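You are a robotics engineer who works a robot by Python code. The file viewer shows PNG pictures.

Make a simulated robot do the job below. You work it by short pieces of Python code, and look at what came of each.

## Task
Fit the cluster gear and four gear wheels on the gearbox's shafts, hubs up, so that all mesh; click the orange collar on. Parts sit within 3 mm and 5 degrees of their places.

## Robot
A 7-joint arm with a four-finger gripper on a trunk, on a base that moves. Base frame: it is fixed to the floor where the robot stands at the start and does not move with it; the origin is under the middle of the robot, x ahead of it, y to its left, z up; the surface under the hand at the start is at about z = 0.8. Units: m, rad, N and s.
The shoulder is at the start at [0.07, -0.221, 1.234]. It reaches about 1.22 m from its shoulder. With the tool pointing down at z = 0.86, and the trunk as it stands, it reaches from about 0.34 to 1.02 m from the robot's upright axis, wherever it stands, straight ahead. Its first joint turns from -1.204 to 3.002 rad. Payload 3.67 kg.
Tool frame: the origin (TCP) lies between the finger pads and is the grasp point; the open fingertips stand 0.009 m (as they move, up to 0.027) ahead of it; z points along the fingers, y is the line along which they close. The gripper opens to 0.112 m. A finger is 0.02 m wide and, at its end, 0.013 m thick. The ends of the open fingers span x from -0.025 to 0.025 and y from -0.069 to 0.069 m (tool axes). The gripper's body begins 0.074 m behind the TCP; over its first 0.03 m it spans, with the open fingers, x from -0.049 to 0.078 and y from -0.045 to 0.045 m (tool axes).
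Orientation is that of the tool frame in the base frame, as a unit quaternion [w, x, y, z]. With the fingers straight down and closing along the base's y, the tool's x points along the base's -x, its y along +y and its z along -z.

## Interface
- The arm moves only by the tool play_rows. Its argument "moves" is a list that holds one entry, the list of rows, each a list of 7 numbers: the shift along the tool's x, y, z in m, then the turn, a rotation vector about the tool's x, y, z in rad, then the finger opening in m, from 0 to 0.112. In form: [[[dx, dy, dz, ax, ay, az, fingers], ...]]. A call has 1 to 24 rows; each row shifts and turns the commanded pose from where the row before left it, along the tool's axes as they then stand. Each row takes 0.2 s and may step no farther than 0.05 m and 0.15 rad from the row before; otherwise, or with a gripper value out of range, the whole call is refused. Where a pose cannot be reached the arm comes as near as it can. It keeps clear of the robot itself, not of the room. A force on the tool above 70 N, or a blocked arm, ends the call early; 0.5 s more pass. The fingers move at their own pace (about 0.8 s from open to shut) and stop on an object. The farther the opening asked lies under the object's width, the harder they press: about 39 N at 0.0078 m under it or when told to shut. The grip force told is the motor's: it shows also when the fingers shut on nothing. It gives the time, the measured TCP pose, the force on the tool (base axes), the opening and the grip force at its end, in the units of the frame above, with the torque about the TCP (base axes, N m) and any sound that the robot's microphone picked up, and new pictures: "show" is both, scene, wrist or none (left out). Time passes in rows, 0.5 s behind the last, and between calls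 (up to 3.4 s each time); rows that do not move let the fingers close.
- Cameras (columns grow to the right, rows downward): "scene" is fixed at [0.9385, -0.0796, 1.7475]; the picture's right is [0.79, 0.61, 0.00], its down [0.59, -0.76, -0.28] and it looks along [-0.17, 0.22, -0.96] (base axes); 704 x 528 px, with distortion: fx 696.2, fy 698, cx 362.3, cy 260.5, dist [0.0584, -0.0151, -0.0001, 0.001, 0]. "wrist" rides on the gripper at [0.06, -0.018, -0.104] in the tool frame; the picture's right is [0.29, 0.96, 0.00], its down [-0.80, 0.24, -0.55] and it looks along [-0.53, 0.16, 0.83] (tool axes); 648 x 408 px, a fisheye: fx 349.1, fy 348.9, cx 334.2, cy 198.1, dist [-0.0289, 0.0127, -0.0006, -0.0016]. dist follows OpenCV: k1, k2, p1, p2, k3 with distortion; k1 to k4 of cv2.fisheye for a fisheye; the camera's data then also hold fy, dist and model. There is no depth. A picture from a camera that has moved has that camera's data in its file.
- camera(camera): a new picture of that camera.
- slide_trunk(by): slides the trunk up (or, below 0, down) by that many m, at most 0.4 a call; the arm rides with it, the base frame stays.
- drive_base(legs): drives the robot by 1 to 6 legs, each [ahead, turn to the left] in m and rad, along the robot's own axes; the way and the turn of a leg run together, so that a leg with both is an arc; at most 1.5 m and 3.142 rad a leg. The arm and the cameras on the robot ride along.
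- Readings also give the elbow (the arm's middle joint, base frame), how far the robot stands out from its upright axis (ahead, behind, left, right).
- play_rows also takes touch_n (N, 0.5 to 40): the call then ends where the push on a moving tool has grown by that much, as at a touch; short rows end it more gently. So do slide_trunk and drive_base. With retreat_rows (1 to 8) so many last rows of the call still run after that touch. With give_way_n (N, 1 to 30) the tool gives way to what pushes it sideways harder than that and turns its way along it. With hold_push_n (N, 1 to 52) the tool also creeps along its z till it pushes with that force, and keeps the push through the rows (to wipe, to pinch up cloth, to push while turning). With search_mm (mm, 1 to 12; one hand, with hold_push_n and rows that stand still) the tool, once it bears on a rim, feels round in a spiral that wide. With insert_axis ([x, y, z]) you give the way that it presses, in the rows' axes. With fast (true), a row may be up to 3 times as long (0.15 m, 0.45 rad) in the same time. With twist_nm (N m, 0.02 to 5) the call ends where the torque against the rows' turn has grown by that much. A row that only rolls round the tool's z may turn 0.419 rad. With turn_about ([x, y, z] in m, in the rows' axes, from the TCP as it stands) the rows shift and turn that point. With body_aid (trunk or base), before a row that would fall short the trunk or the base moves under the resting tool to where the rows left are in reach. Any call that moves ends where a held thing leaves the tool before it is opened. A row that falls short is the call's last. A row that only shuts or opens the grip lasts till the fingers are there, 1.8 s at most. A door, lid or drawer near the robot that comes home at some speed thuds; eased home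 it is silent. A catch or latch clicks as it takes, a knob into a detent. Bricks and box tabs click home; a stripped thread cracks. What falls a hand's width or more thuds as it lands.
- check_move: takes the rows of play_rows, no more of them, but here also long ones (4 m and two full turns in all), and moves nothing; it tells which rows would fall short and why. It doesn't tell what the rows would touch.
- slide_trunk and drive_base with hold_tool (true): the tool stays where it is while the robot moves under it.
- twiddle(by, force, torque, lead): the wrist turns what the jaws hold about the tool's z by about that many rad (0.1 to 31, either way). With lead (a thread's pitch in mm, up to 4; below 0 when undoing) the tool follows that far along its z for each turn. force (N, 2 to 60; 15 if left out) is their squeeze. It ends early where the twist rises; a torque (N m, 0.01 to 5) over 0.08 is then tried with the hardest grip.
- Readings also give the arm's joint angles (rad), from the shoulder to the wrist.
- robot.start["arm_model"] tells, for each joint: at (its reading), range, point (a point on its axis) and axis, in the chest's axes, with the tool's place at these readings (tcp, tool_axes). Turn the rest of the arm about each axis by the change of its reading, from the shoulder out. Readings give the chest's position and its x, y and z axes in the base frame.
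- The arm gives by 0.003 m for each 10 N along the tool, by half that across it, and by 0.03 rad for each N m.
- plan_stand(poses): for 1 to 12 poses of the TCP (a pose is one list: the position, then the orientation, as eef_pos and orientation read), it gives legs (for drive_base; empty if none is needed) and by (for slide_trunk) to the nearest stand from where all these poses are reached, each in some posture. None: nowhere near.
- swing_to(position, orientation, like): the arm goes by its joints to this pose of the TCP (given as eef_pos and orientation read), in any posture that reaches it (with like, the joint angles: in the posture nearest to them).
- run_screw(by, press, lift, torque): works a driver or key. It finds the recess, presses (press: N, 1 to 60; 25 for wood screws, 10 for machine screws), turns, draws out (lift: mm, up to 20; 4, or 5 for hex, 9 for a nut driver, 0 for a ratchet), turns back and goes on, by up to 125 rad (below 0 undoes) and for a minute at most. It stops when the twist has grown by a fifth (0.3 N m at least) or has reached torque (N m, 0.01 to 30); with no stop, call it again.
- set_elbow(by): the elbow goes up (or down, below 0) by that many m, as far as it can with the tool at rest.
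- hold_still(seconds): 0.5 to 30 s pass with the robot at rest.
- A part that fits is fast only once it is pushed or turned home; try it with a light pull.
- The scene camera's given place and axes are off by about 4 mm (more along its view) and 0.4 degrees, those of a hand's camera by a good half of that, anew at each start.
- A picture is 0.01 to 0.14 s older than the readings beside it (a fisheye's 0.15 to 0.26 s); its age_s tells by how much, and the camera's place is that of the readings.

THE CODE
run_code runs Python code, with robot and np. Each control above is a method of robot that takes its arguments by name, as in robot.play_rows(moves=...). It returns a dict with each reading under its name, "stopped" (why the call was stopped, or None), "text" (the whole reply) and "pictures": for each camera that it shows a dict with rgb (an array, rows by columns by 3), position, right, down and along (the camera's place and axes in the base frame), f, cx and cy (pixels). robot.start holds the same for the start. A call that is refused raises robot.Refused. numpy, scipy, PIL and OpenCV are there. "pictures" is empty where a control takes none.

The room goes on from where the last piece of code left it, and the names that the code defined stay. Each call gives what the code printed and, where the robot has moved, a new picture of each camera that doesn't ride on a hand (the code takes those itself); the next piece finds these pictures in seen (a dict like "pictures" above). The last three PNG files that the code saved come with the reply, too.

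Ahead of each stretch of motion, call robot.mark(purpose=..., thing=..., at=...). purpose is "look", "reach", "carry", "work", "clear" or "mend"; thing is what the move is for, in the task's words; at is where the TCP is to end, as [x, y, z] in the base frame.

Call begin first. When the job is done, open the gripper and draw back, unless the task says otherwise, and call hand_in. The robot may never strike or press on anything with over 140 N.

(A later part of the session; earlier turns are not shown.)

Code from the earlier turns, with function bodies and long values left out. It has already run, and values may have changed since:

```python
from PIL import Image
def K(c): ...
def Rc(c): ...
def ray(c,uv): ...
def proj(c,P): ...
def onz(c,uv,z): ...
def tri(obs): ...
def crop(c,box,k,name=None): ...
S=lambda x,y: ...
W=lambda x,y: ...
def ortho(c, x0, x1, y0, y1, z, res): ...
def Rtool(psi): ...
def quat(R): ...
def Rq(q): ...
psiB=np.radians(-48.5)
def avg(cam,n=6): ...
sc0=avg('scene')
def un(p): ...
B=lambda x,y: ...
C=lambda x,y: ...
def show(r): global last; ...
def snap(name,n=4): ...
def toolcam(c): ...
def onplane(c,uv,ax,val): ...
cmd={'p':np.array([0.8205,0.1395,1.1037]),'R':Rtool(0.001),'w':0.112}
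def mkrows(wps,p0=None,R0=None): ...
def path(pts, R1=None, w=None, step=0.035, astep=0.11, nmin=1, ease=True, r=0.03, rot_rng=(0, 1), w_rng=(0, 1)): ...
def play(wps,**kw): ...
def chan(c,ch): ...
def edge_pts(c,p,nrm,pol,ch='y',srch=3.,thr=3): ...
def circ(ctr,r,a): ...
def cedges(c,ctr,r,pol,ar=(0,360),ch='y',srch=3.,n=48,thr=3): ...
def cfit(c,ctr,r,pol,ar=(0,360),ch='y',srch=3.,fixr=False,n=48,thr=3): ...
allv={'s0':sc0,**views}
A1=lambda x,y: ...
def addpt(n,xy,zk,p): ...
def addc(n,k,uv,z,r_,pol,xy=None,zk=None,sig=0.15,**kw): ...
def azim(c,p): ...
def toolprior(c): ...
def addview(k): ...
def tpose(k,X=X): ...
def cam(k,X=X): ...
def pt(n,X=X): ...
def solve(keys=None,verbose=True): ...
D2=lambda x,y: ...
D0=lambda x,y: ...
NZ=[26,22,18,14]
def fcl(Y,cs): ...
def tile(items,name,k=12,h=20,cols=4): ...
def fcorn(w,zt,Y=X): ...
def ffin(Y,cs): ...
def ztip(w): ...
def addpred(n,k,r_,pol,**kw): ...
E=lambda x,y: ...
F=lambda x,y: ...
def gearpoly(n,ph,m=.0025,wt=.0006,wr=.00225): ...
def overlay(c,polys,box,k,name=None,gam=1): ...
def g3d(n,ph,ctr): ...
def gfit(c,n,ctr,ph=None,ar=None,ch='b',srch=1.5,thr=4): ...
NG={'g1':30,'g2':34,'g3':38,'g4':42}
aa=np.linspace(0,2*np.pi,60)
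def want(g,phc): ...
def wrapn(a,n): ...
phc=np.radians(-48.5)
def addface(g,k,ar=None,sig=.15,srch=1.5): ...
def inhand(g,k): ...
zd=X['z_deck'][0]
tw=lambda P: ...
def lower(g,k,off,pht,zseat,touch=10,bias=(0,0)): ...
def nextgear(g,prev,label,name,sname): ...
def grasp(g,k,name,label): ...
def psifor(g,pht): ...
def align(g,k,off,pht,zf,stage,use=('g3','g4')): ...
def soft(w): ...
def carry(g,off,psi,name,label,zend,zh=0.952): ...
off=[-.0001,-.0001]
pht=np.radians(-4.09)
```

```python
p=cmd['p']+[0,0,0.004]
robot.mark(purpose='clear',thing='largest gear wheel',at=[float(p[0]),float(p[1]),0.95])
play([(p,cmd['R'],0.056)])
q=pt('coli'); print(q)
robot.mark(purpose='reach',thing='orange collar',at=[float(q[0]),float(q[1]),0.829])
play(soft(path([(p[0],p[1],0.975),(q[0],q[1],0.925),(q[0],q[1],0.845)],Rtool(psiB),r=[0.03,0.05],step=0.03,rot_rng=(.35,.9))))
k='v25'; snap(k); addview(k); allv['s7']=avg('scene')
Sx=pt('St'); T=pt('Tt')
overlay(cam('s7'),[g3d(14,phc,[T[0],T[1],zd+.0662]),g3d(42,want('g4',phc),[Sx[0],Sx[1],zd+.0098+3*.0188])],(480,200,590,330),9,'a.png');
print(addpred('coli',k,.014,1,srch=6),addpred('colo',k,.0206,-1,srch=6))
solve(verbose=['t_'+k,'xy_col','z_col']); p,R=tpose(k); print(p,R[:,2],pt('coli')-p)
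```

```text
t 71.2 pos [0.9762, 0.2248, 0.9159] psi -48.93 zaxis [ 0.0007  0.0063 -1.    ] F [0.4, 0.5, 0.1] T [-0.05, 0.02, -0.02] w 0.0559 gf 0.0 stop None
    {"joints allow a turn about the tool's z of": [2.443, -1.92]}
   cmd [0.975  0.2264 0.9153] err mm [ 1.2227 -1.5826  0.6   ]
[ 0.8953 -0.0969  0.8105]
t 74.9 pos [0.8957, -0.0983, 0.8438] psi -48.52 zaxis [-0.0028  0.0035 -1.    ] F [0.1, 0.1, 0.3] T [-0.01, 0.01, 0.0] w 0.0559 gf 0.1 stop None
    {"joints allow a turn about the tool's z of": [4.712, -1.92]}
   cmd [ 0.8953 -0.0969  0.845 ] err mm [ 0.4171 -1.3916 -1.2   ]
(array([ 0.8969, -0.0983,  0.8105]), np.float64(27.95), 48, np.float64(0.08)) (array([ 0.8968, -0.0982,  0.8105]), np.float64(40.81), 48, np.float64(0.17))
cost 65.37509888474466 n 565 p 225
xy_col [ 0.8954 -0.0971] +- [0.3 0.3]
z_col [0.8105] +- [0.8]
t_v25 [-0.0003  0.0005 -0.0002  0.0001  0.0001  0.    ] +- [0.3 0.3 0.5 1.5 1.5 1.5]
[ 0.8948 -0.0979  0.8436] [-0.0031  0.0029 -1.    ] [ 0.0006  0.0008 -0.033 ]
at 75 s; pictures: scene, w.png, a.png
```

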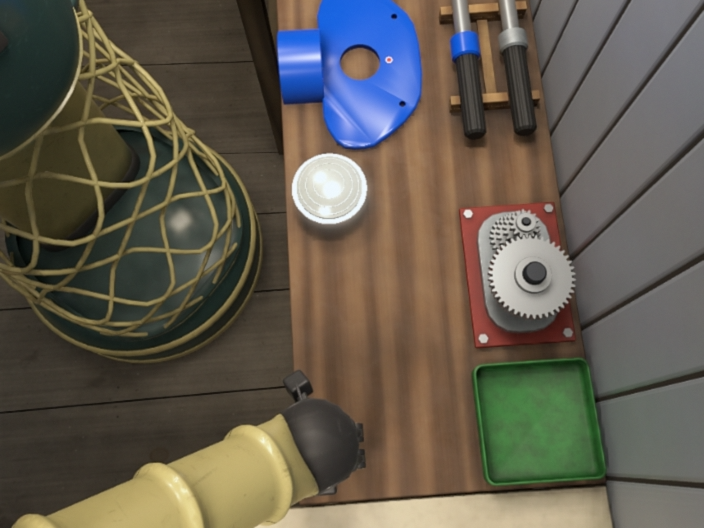

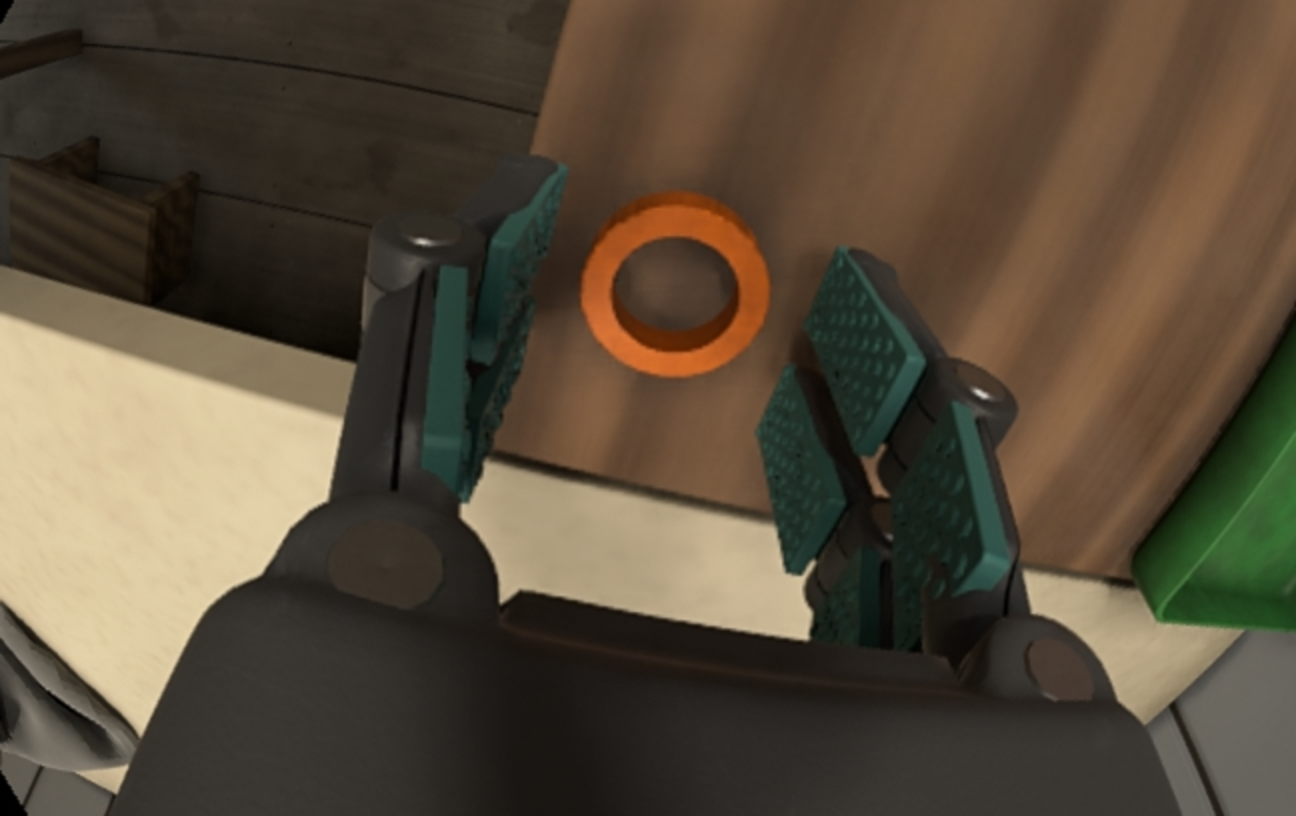

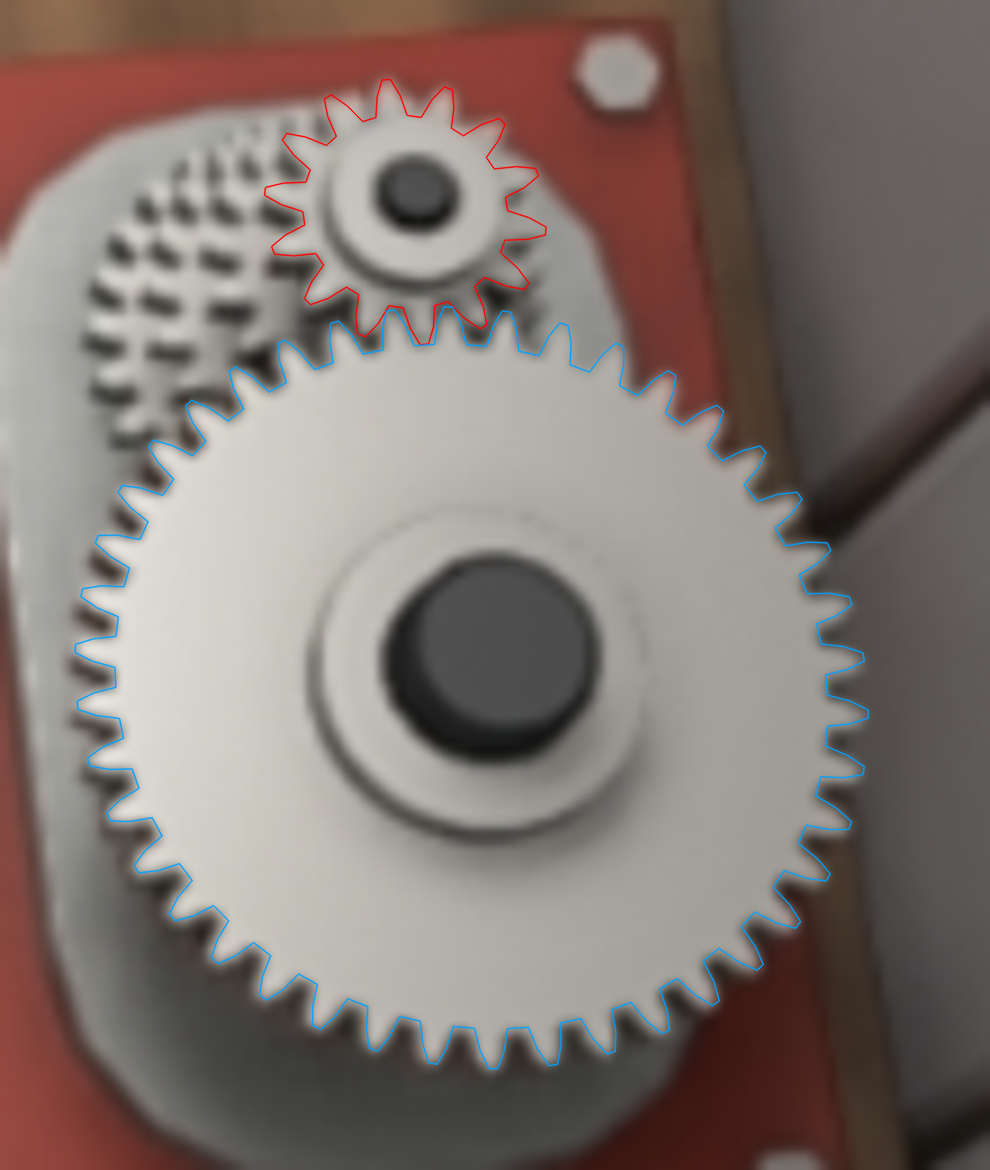

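```python
cmd['p']=tpose('v25')[0].copy(); q=np.r_[pt('coli')[:2],0.8282]
robot.mark(purpose='reach',thing='orange collar',at=[float(x) for x in q])
w=path([q],nmin=2); w+=[(w[-1][0],w[-1][1],cmd['w']),(w[-1][0],w[-1][1],0.027)]
r=play(w); snap('v26'); addview('v26')
def colhand(k,zs=(.0175,.0185,.0195)):
    for z in zs:
        a=cfit(cam(k+'T'),[0,0,z],.014,1,srch=6,ch='r'); print(a[0]*1e3,round(a[1]*2e3,2),round(a[3],2))
colhand('v26'); colhand('v25',[.033])
```

```text
t 76.0 pos [0.8973, -0.0974, 0.8291] psi -48.67 zaxis [-0.0046  0.0043 -1.    ] F [0.1, 0.9, -0.4] T [-0.02, -0.03, 0.04] w 0.0394 gf 38.5 stop None
    {'mean force': [0.08, 0.17, -0.57], "joints allow a turn about the tool's z of": [4.712, -1.92]}
   cmd [ 0.8954 -0.0971  0.8282] err mm [ 1.9383 -0.3231  0.9   ]
[ 0.2021 -0.175  17.5   ] 28.27 0.08
[-0.3008 -0.0193 18.5   ] 28.5 0.08
[-0.8036  0.1364 19.5   ] 28.72 0.08
[-0.0498  0.944  33.    ] 28.39 0.09
at 76 s; pictures: scene, w.png
```

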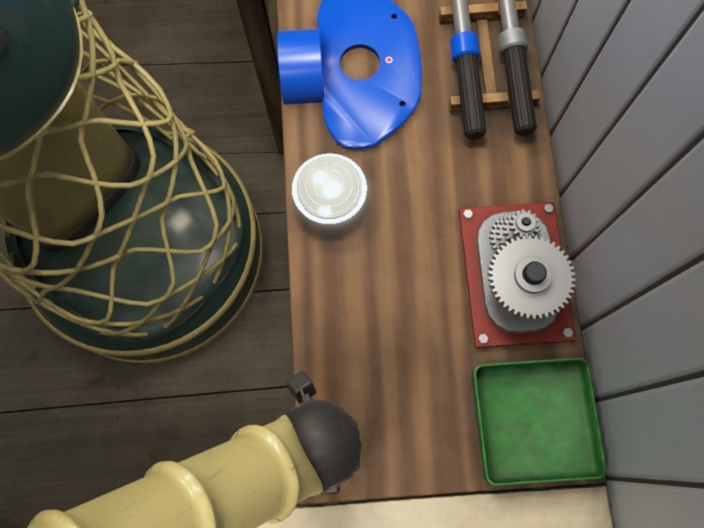

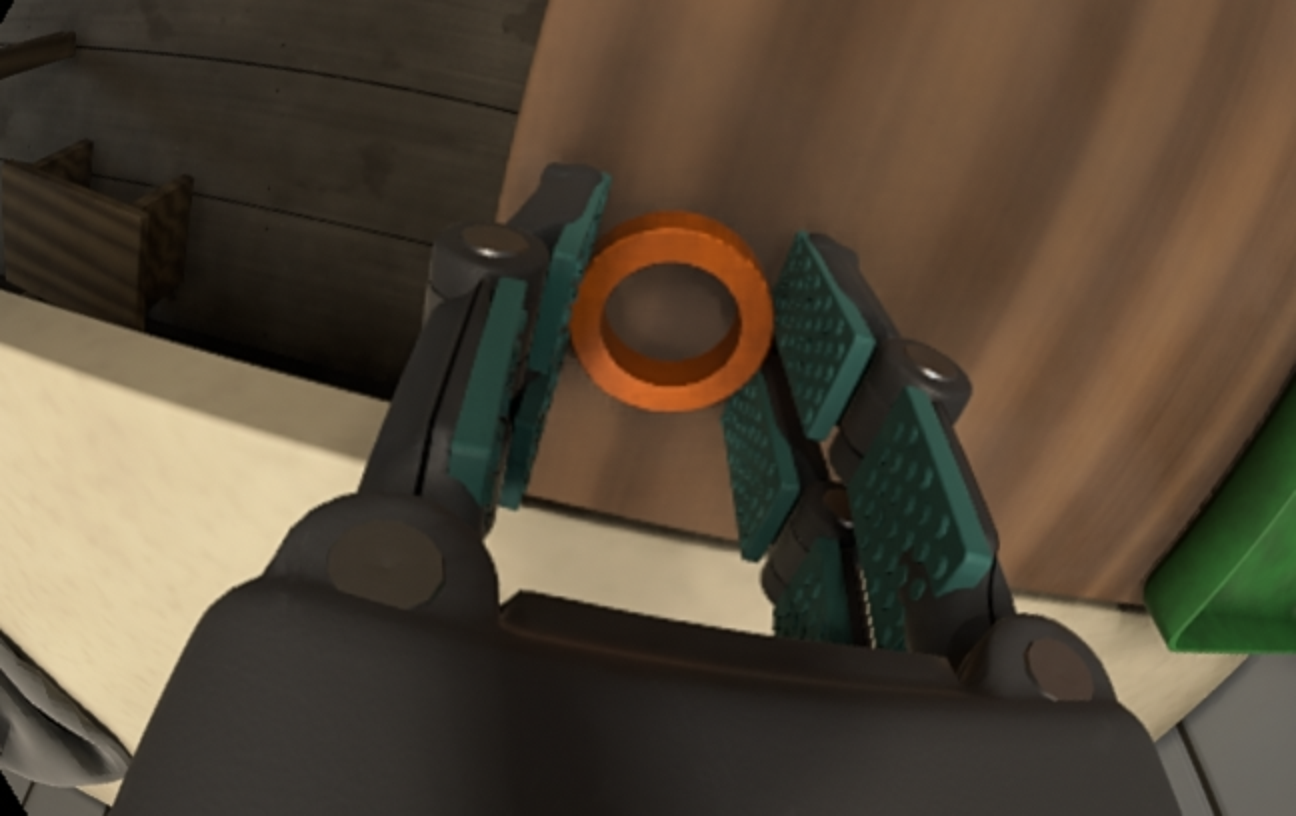

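```python
Sx=pt('St'); p=cmd['p']
robot.mark(purpose='carry',thing='orange collar',at=[float(Sx[0]),float(Sx[1]),0.926])
r=play(soft(path([(p[0],p[1],0.93),(Sx[0],Sx[1],0.97),(Sx[0],Sx[1],0.943)],r=[0.07,0.022],step=0.03)))
k='v27'; snap(k); addview(k); colhand(k,[.018])
print(addpred('St',k,.0135,1,ar=(-110,30),srch=4,sig=.3,ch='r',fixr=True))
print(addpred('clT',k,.012,-1,ar=(-110,20),srch=4,sig=.8,fixr=True))
solve(verbose=['t_'+k,'xy_S']); p,R=tpose(k); print(p,R[:,2],'S in tool',R.T@(pt('St')-p))
overlay(cam(k),[circ(pt('St'),.0135,aa),circ([0,-.0001,.0295],.0141,aa)@R.T+p,g3d(42,want('g4',phc),[Sx[0],Sx[1],zd+.0098+3*.0188])],(255,0,445,230),6,'a.png',gam=.8);
```

```text
t 79.6 pos [0.9754, 0.2267, 0.9454] psi -48.52 zaxis [-0.0018  0.0008 -1.    ] F [0.8, -0.3, -0.3] T [0.02, -0.01, 0.03] w 0.0394 gf 39.0 stop None
    {"joints allow a turn about the tool's z of": [2.443, -1.92]}
   cmd [0.9751 0.2263 0.943 ] err mm [0.3179 0.3592 2.4   ]
[-0.0736 -0.0313 18.    ] 28.29 0.16
(array([0.9767, 0.2269, 0.9041]), 27.0, 48, np.float64(0.26))
(array([0.931 , 0.278 , 0.8952]), 24.0, 43, np.float64(0.08))
cost 68.39163933889341 n 581 p 237
xy_S [0.9751 0.2264] +- [0.4 0.2]
t_v27 [ 0.0002 -0.0008  0.0001 -0.0002 -0.0001 -0.0005] +- [0.3 0.2 0.4 1.5 1.5 1.5]
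[0.9756 0.2258 0.9457] [-0.0024  0.0017 -1.    ] S in tool [0.0007 0.     0.0417]
at 80 s; pictures: scene, w.png, a.png
```

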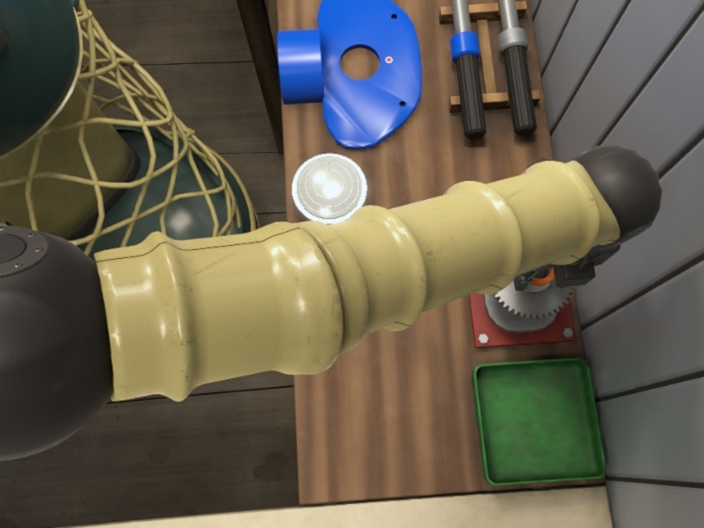

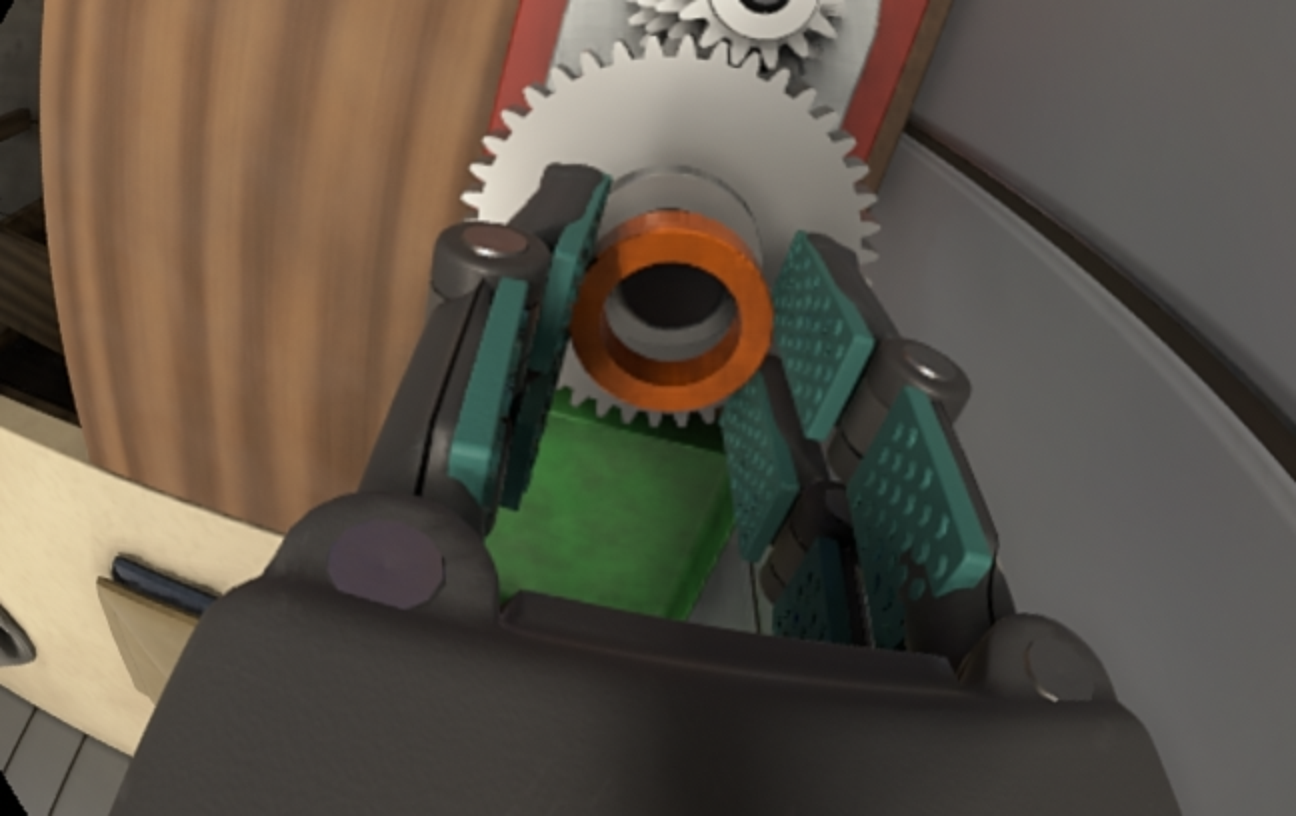

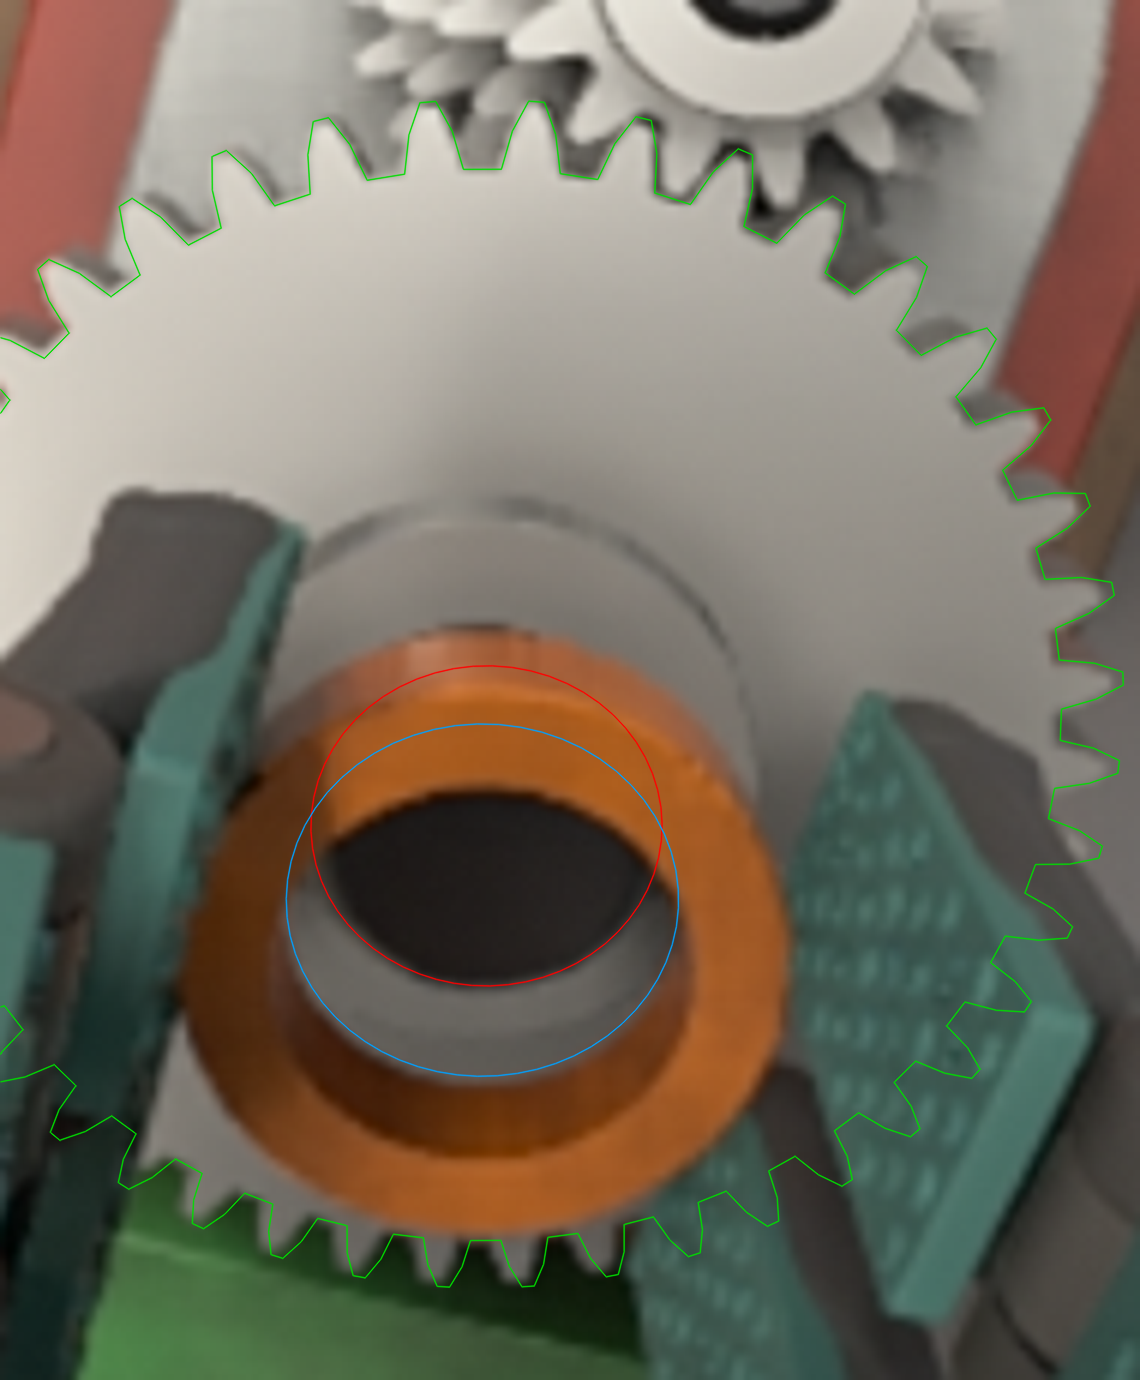

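```python
cmd['p']=tpose('v27')[0].copy(); Sx=pt('St')
robot.mark(purpose='work',thing='orange collar',at=[float(Sx[0]),float(Sx[1]),0.925])
zs=[0.9425,0.939,0.9355,0.932,0.929,0.9265,0.924,0.922,0.920,0.918,0.916,0.914]
r=play([(np.array([Sx[0],Sx[1]-.0001,z]),cmd['R'],cmd['w']) for z in zs],touch_n=25)
print(r['text'])
k='v28'; snap(k); addview(k); colhand(k,[.017,.018])
```

```text
t 82.7 pos [0.9745, 0.2267, 0.9251] psi -48.67 zaxis [ 0.0008  0.0018 -1.    ] F [-3.7, -2.5, 1.3] T [-0.01, -0.09, -0.03] w 0.0394 gf 38.9 stop stopped in row 12: the force on the tool changed by as much as was asked; the commanded pose now lies on the row's line, as far along as the tool got
    {"joints allow a turn about the tool's z of": [2.618, -1.92], 'heard': 'snap', 'stopped in row 12': "the force on the tool changed by as much as was asked; the commanded pose now lies on the row's line, as far along as the tool got"}
   cmd [0.9751 0.2263 0.914 ] err mm [-0.5935  0.3503 11.1   ]
t: 82.7
eef_pos: [0.9745, 0.2267, 0.9251]
orientation: [0.0, 0.412, 0.911, 0.001]
contact_force: [-3.7, -2.5, 1.3]
ft_torque: [-0.01, -0.09, -0.03]
width: 0.0394
gripper_force: 38.9
joint angles: [1.892, -0.101, 0.897, 1.297, 2.147, 1.035, -1.171]
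elbow: [0.7623, -0.1421, 1.377]
joints allow a turn about the tool's z of: [2.618, -1.92]
trunk travel left (down, up): [-0.683, 0.157]
robot x, y, heading: [0.1978, 0.0012, -0.004]
stands out: [0.838, 0.28, 0.3, 0.3]
chest position: [0.1979, 0.0017, 1.2328]
chest axes: [[1.0, -0.0013, 0.0002], [0.0013, 1.0, 0.0003], [-0.0002, -0.0003, 1.0]]
heard: snap
stopped in row 12: the force on the tool changed by as much as was asked; the commanded pose now lies on the row's line, as far along as the tool got
[-0.3289 -0.045  17.    ] 28.33 0.08
[-0.838   0.1123 18.    ] 28.56 0.08
at 83 s; pictures: scene, w.png
```

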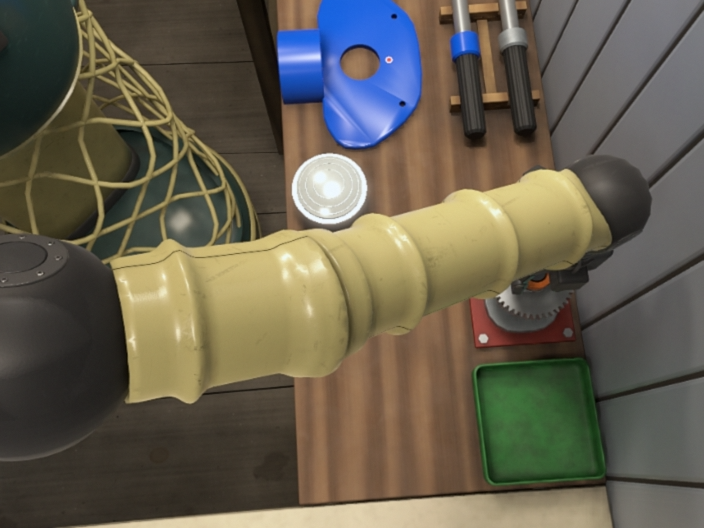

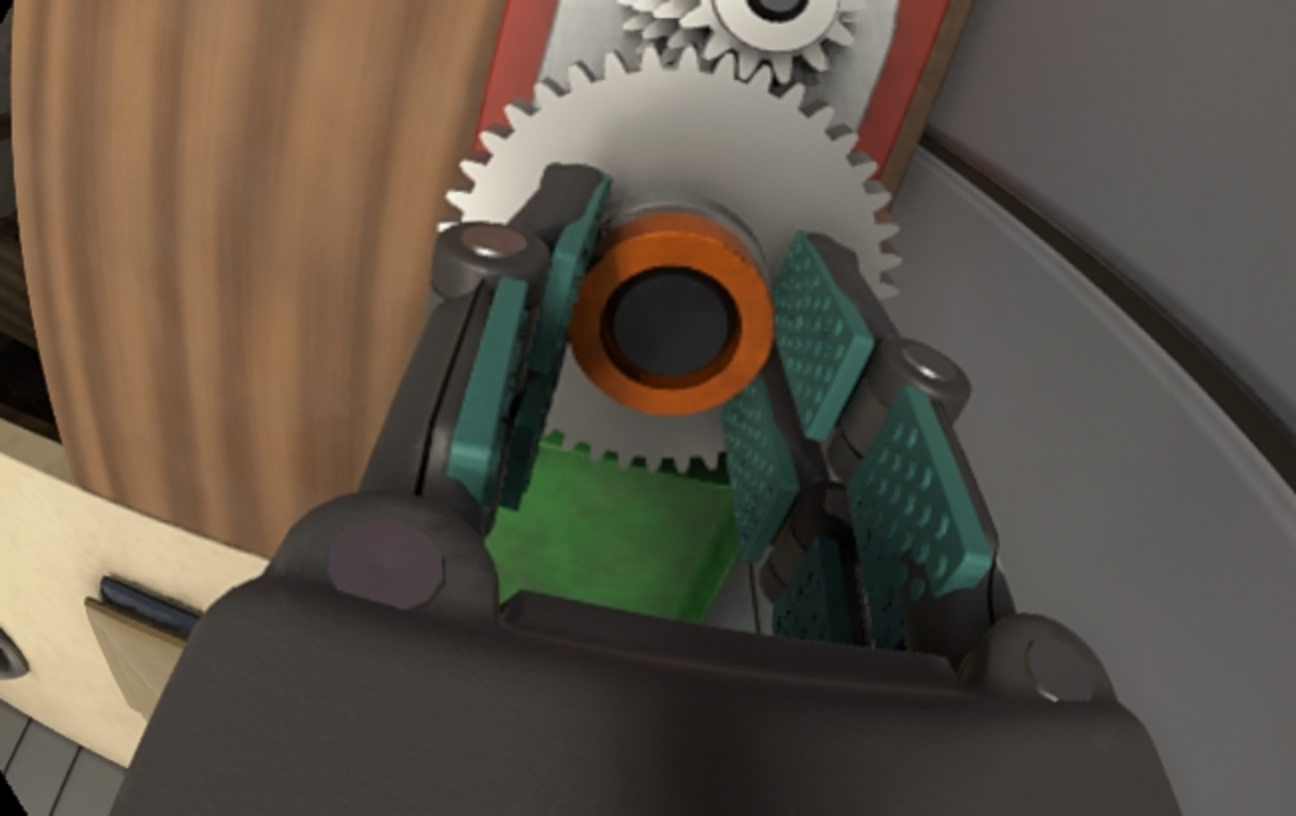

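```python
cmd['p'][2]=0.9248; p=cmd['p'].copy()
robot.mark(purpose='work',thing='orange collar',at=[float(p[0]),float(p[1]),0.9255])
w=[(p+[-.0003,-.0002,dz],cmd['R'],cmd['w']) for dz in(0.0015,0.003,0.003,0.003)]
r=play(w,touch_n=9)
k='v29'; snap(k); addview(k); colhand(k,[.017])
for kk in('v28','v29'): print(gfit(cam(kk+'T'),42,[0,0,.037],ar=(15,70)))
```

```text
t 83.7 pos [0.9745, 0.2267, 0.9251] psi -48.67 zaxis [ 0.0035  0.0028 -1.    ] F [4.2, 0.0, -6.0] T [0.02, -0.08, -0.01] w 0.0394 gf 39.3 stop None
    {'mean force': [3.11, -0.13, -5.73], "joints allow a turn about the tool's z of": [2.618, -1.92]}
   cmd [0.9748 0.2261 0.9278] err mm [-0.2935  0.5503 -2.7   ]
[-0.3279 -0.0369 17.    ] 28.32 0.08
(array([ 0.0001, -0.0005,  0.037 ]), np.float64(0.08460048176393067), np.float64(1.29), 36, 0.11)
(array([ 0.0002, -0.0005,  0.037 ]), np.float64(0.08492812172665079), np.float64(1.28), 36, 0.11)
at 84 s; pictures: scene, w.png
```

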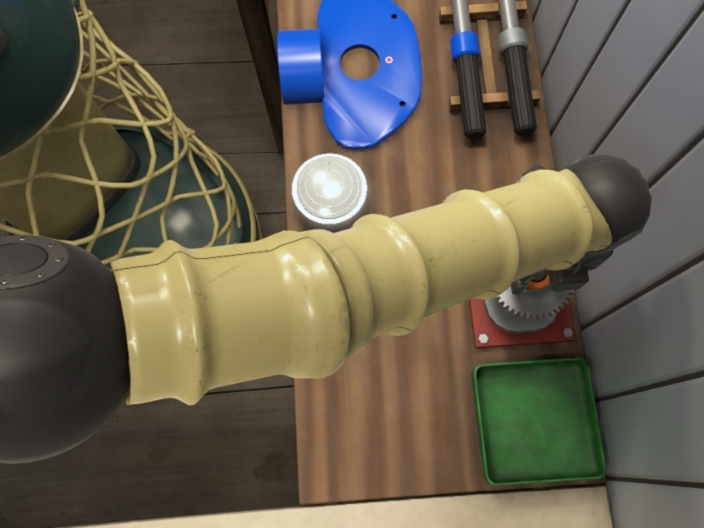

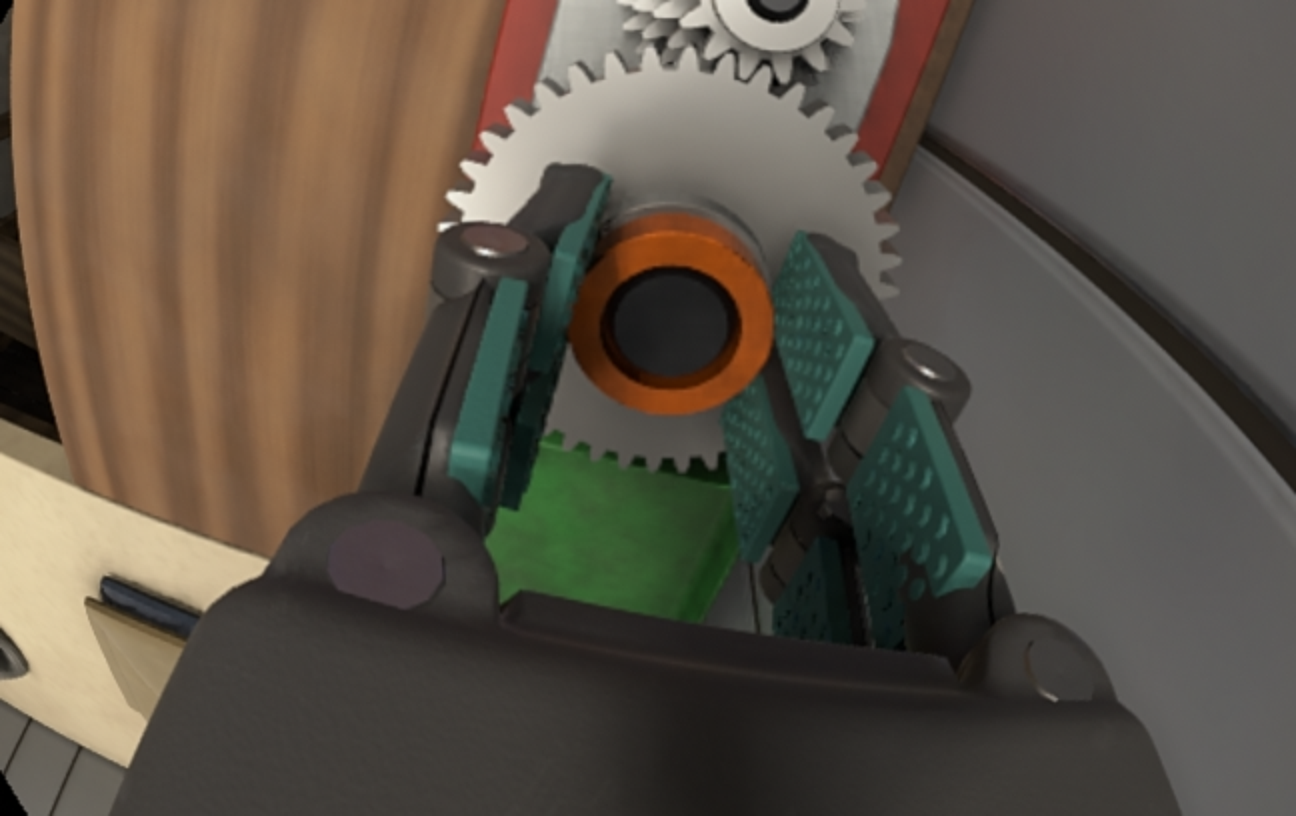

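```python
p=cmd['p'].copy()
robot.mark(purpose='clear',thing='orange collar',at=[0.85,0.13,1.03])
play([(p,cmd['R'],0.06)])
play(soft(path([(p[0],p[1],0.995),(0.85,0.13,1.03)],r=0.035,step=0.028)))
k='v30'; snap(k); addview(k); allv['s8']=avg('scene')
Sx=pt('St'); T=pt('Tt')
for b in('b1','b3'):
    try: print(addpred(b,k,.006,-1,srch=2.5,sig=.3))
    except Exception as e: print(b,'not seen')
polys=[g3d(NZ[i],phc,[T[0],T[1],zd+.0098+.0188*i]) for i in range(4)]+[g3d(NG[g],want(g,phc),[Sx[0],Sx[1],zd+.0098+.0188*i]) for i,g in enumerate(NG)]
uv=proj(cam(k),(Sx+T)/2-[0,0,.03])[0].astype(int); box=(uv[0]-70,uv[1]-70,uv[0]+70,uv[1]+80)
Image.fromarray(np.hstack([overlay(cam(k),[],box,6,gam=.8),overlay(cam(k),polys,box,6,gam=.8)])).save('a.png')
cs=cam('s8'); d=dict(cs); d['f32']=np.dstack([cs['f32'][...,0]-cs['f32'][...,2]]*3)
o=cfit(d,[Sx[0],Sx[1],.908],.0206,-1,ch='r',srch=2); print('collar off axis mm',(o[0]-Sx)[:2]*1e3,o[1]*2e3)
o=gfit(cs,42,[Sx[0],Sx[1],zd+.0662],ph=want('g4',phc),srch=1); print('top wheel off mm',(o[0]-Sx)[:2]*1e3,o[2:])
Image.fromarray(np.clip(np.abs(cs['f32']-sc0['f32']).mean(2)*3,0,255).astype(np.uint8)).save('b.png')
```

```text
t 85.1 pos [0.9749, 0.2266, 0.9249] psi -48.67 zaxis [ 0.0035  0.0028 -1.    ] F [-0.3, 0.7, 0.3] T [0.03, 0.03, 0.02] w 0.0598 gf 0.0 stop None
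    {'mean force': [-0.68, -0.03, -0.34], "joints allow a turn about the tool's z of": [2.618, -1.92]}
   cmd [0.9748 0.2261 0.9278] err mm [ 0.1065  0.4503 -2.9   ]
t 87.4 pos [0.8499, 0.1306, 1.0301] psi -48.67 zaxis [ 0.0026  0.001  -1.    ] F [0.8, 0.5, 0.0] T [-0.04, -0.05, 0.0] w 0.0598 gf 0.1 stop None
    {"joints allow a turn about the tool's z of": [4.538, -2.094]}
   cmd [0.85 0.13 1.03] err mm [-0.1  0.6  0.1]
(array([0.8573, 0.2717, 0.8113]), np.float64(12.2), 21, np.float64(0.13))
(array([0.9419, 0.3463, 0.8113]), np.float64(11.86), 48, np.float64(0.18))
collar off axis mm [ 0.0554 -0.3079] 42.21993056934146
top wheel off mm [ 0.0785 -0.4524] (np.float64(1.77), 251, 0.24)
at 87 s; pictures: scene, w.png, a.png, b.png
```

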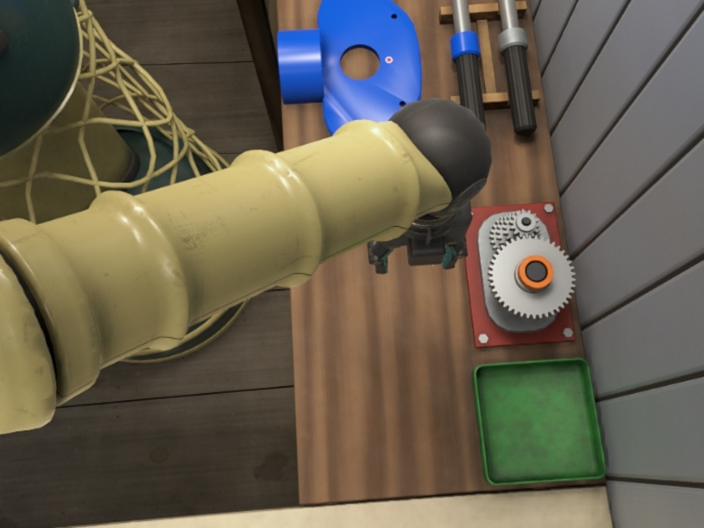

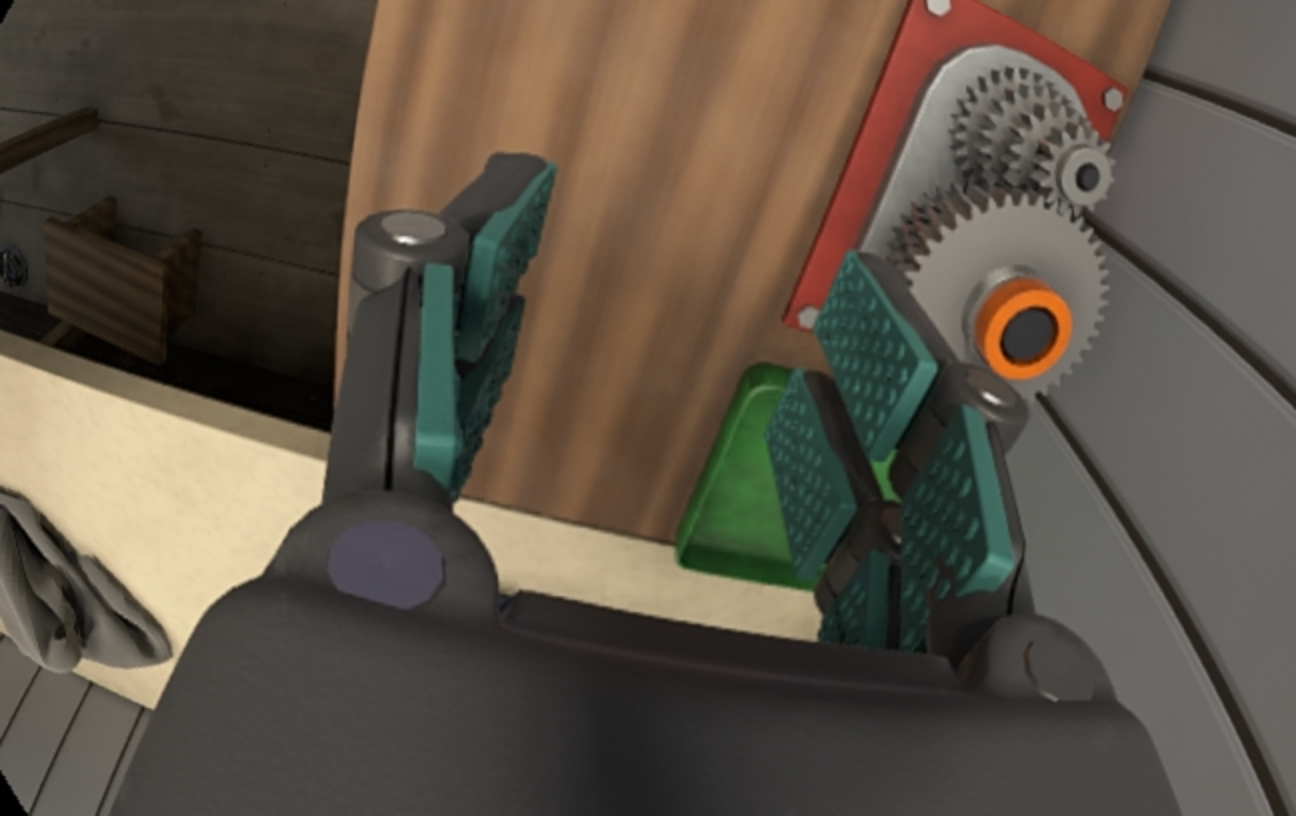

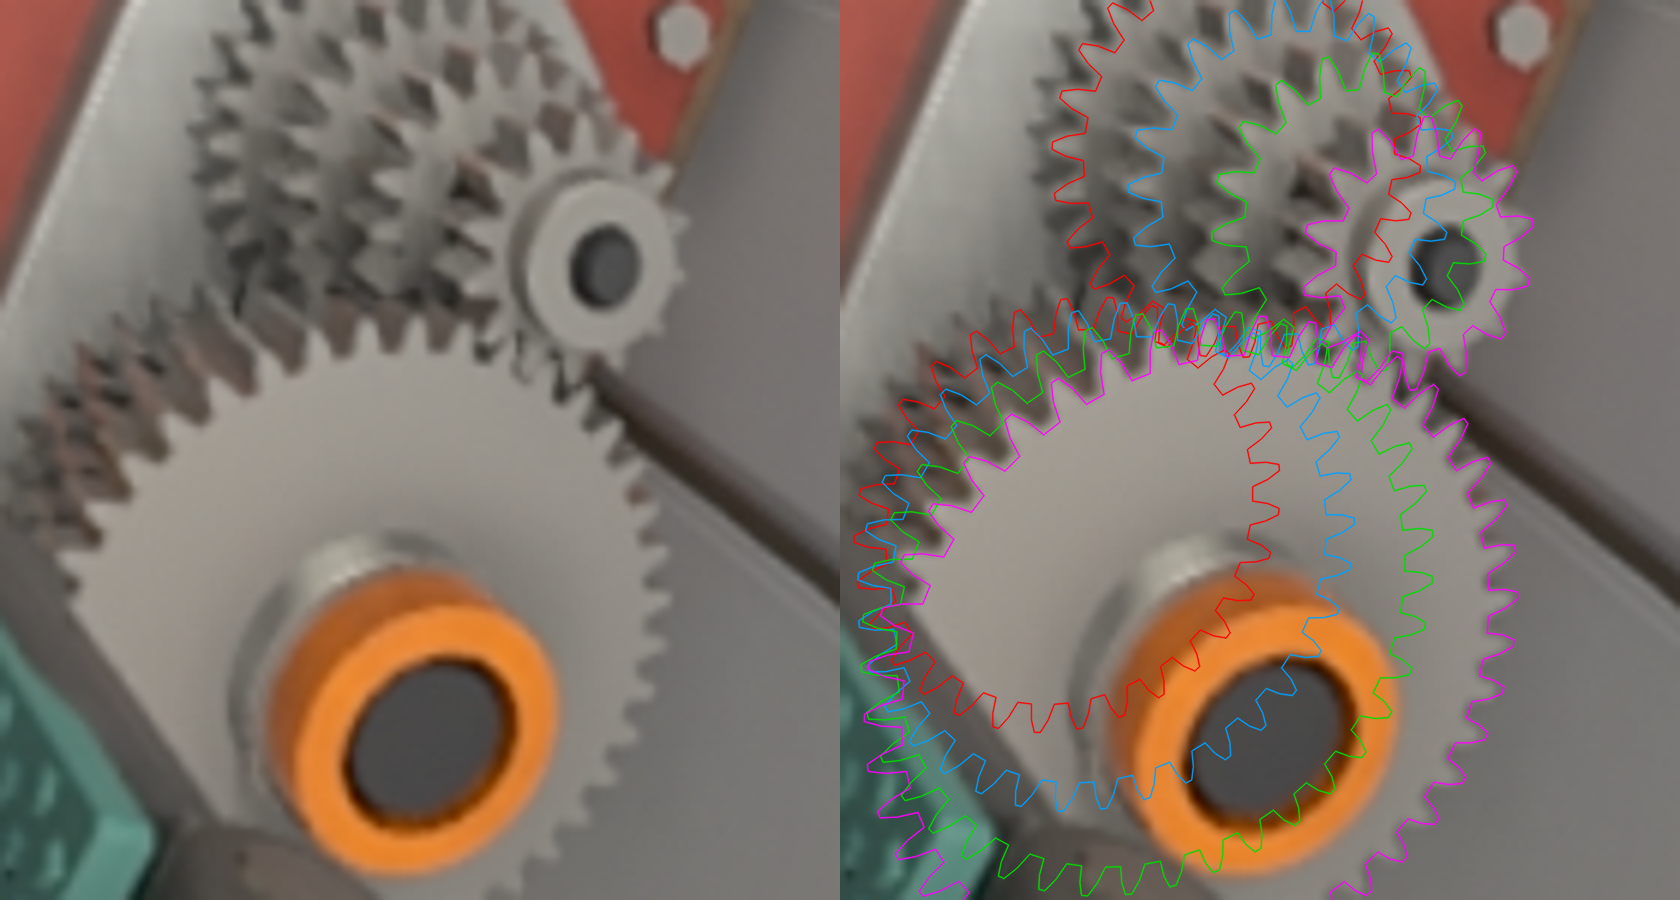

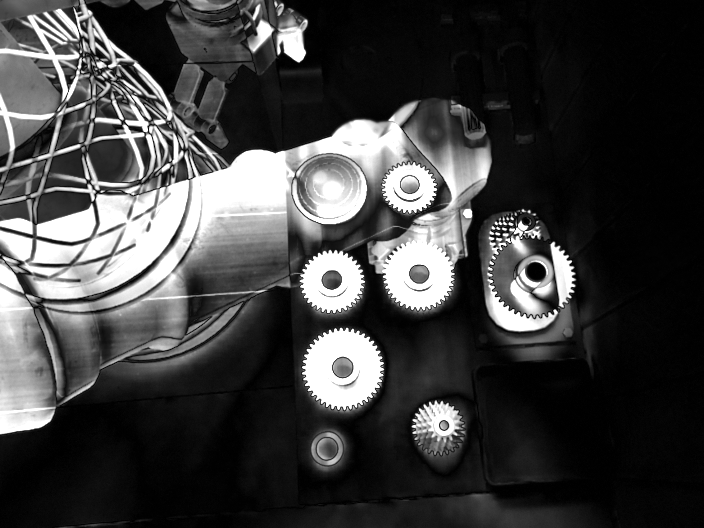

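Request:
hand_in()

```text
Handed in.
```

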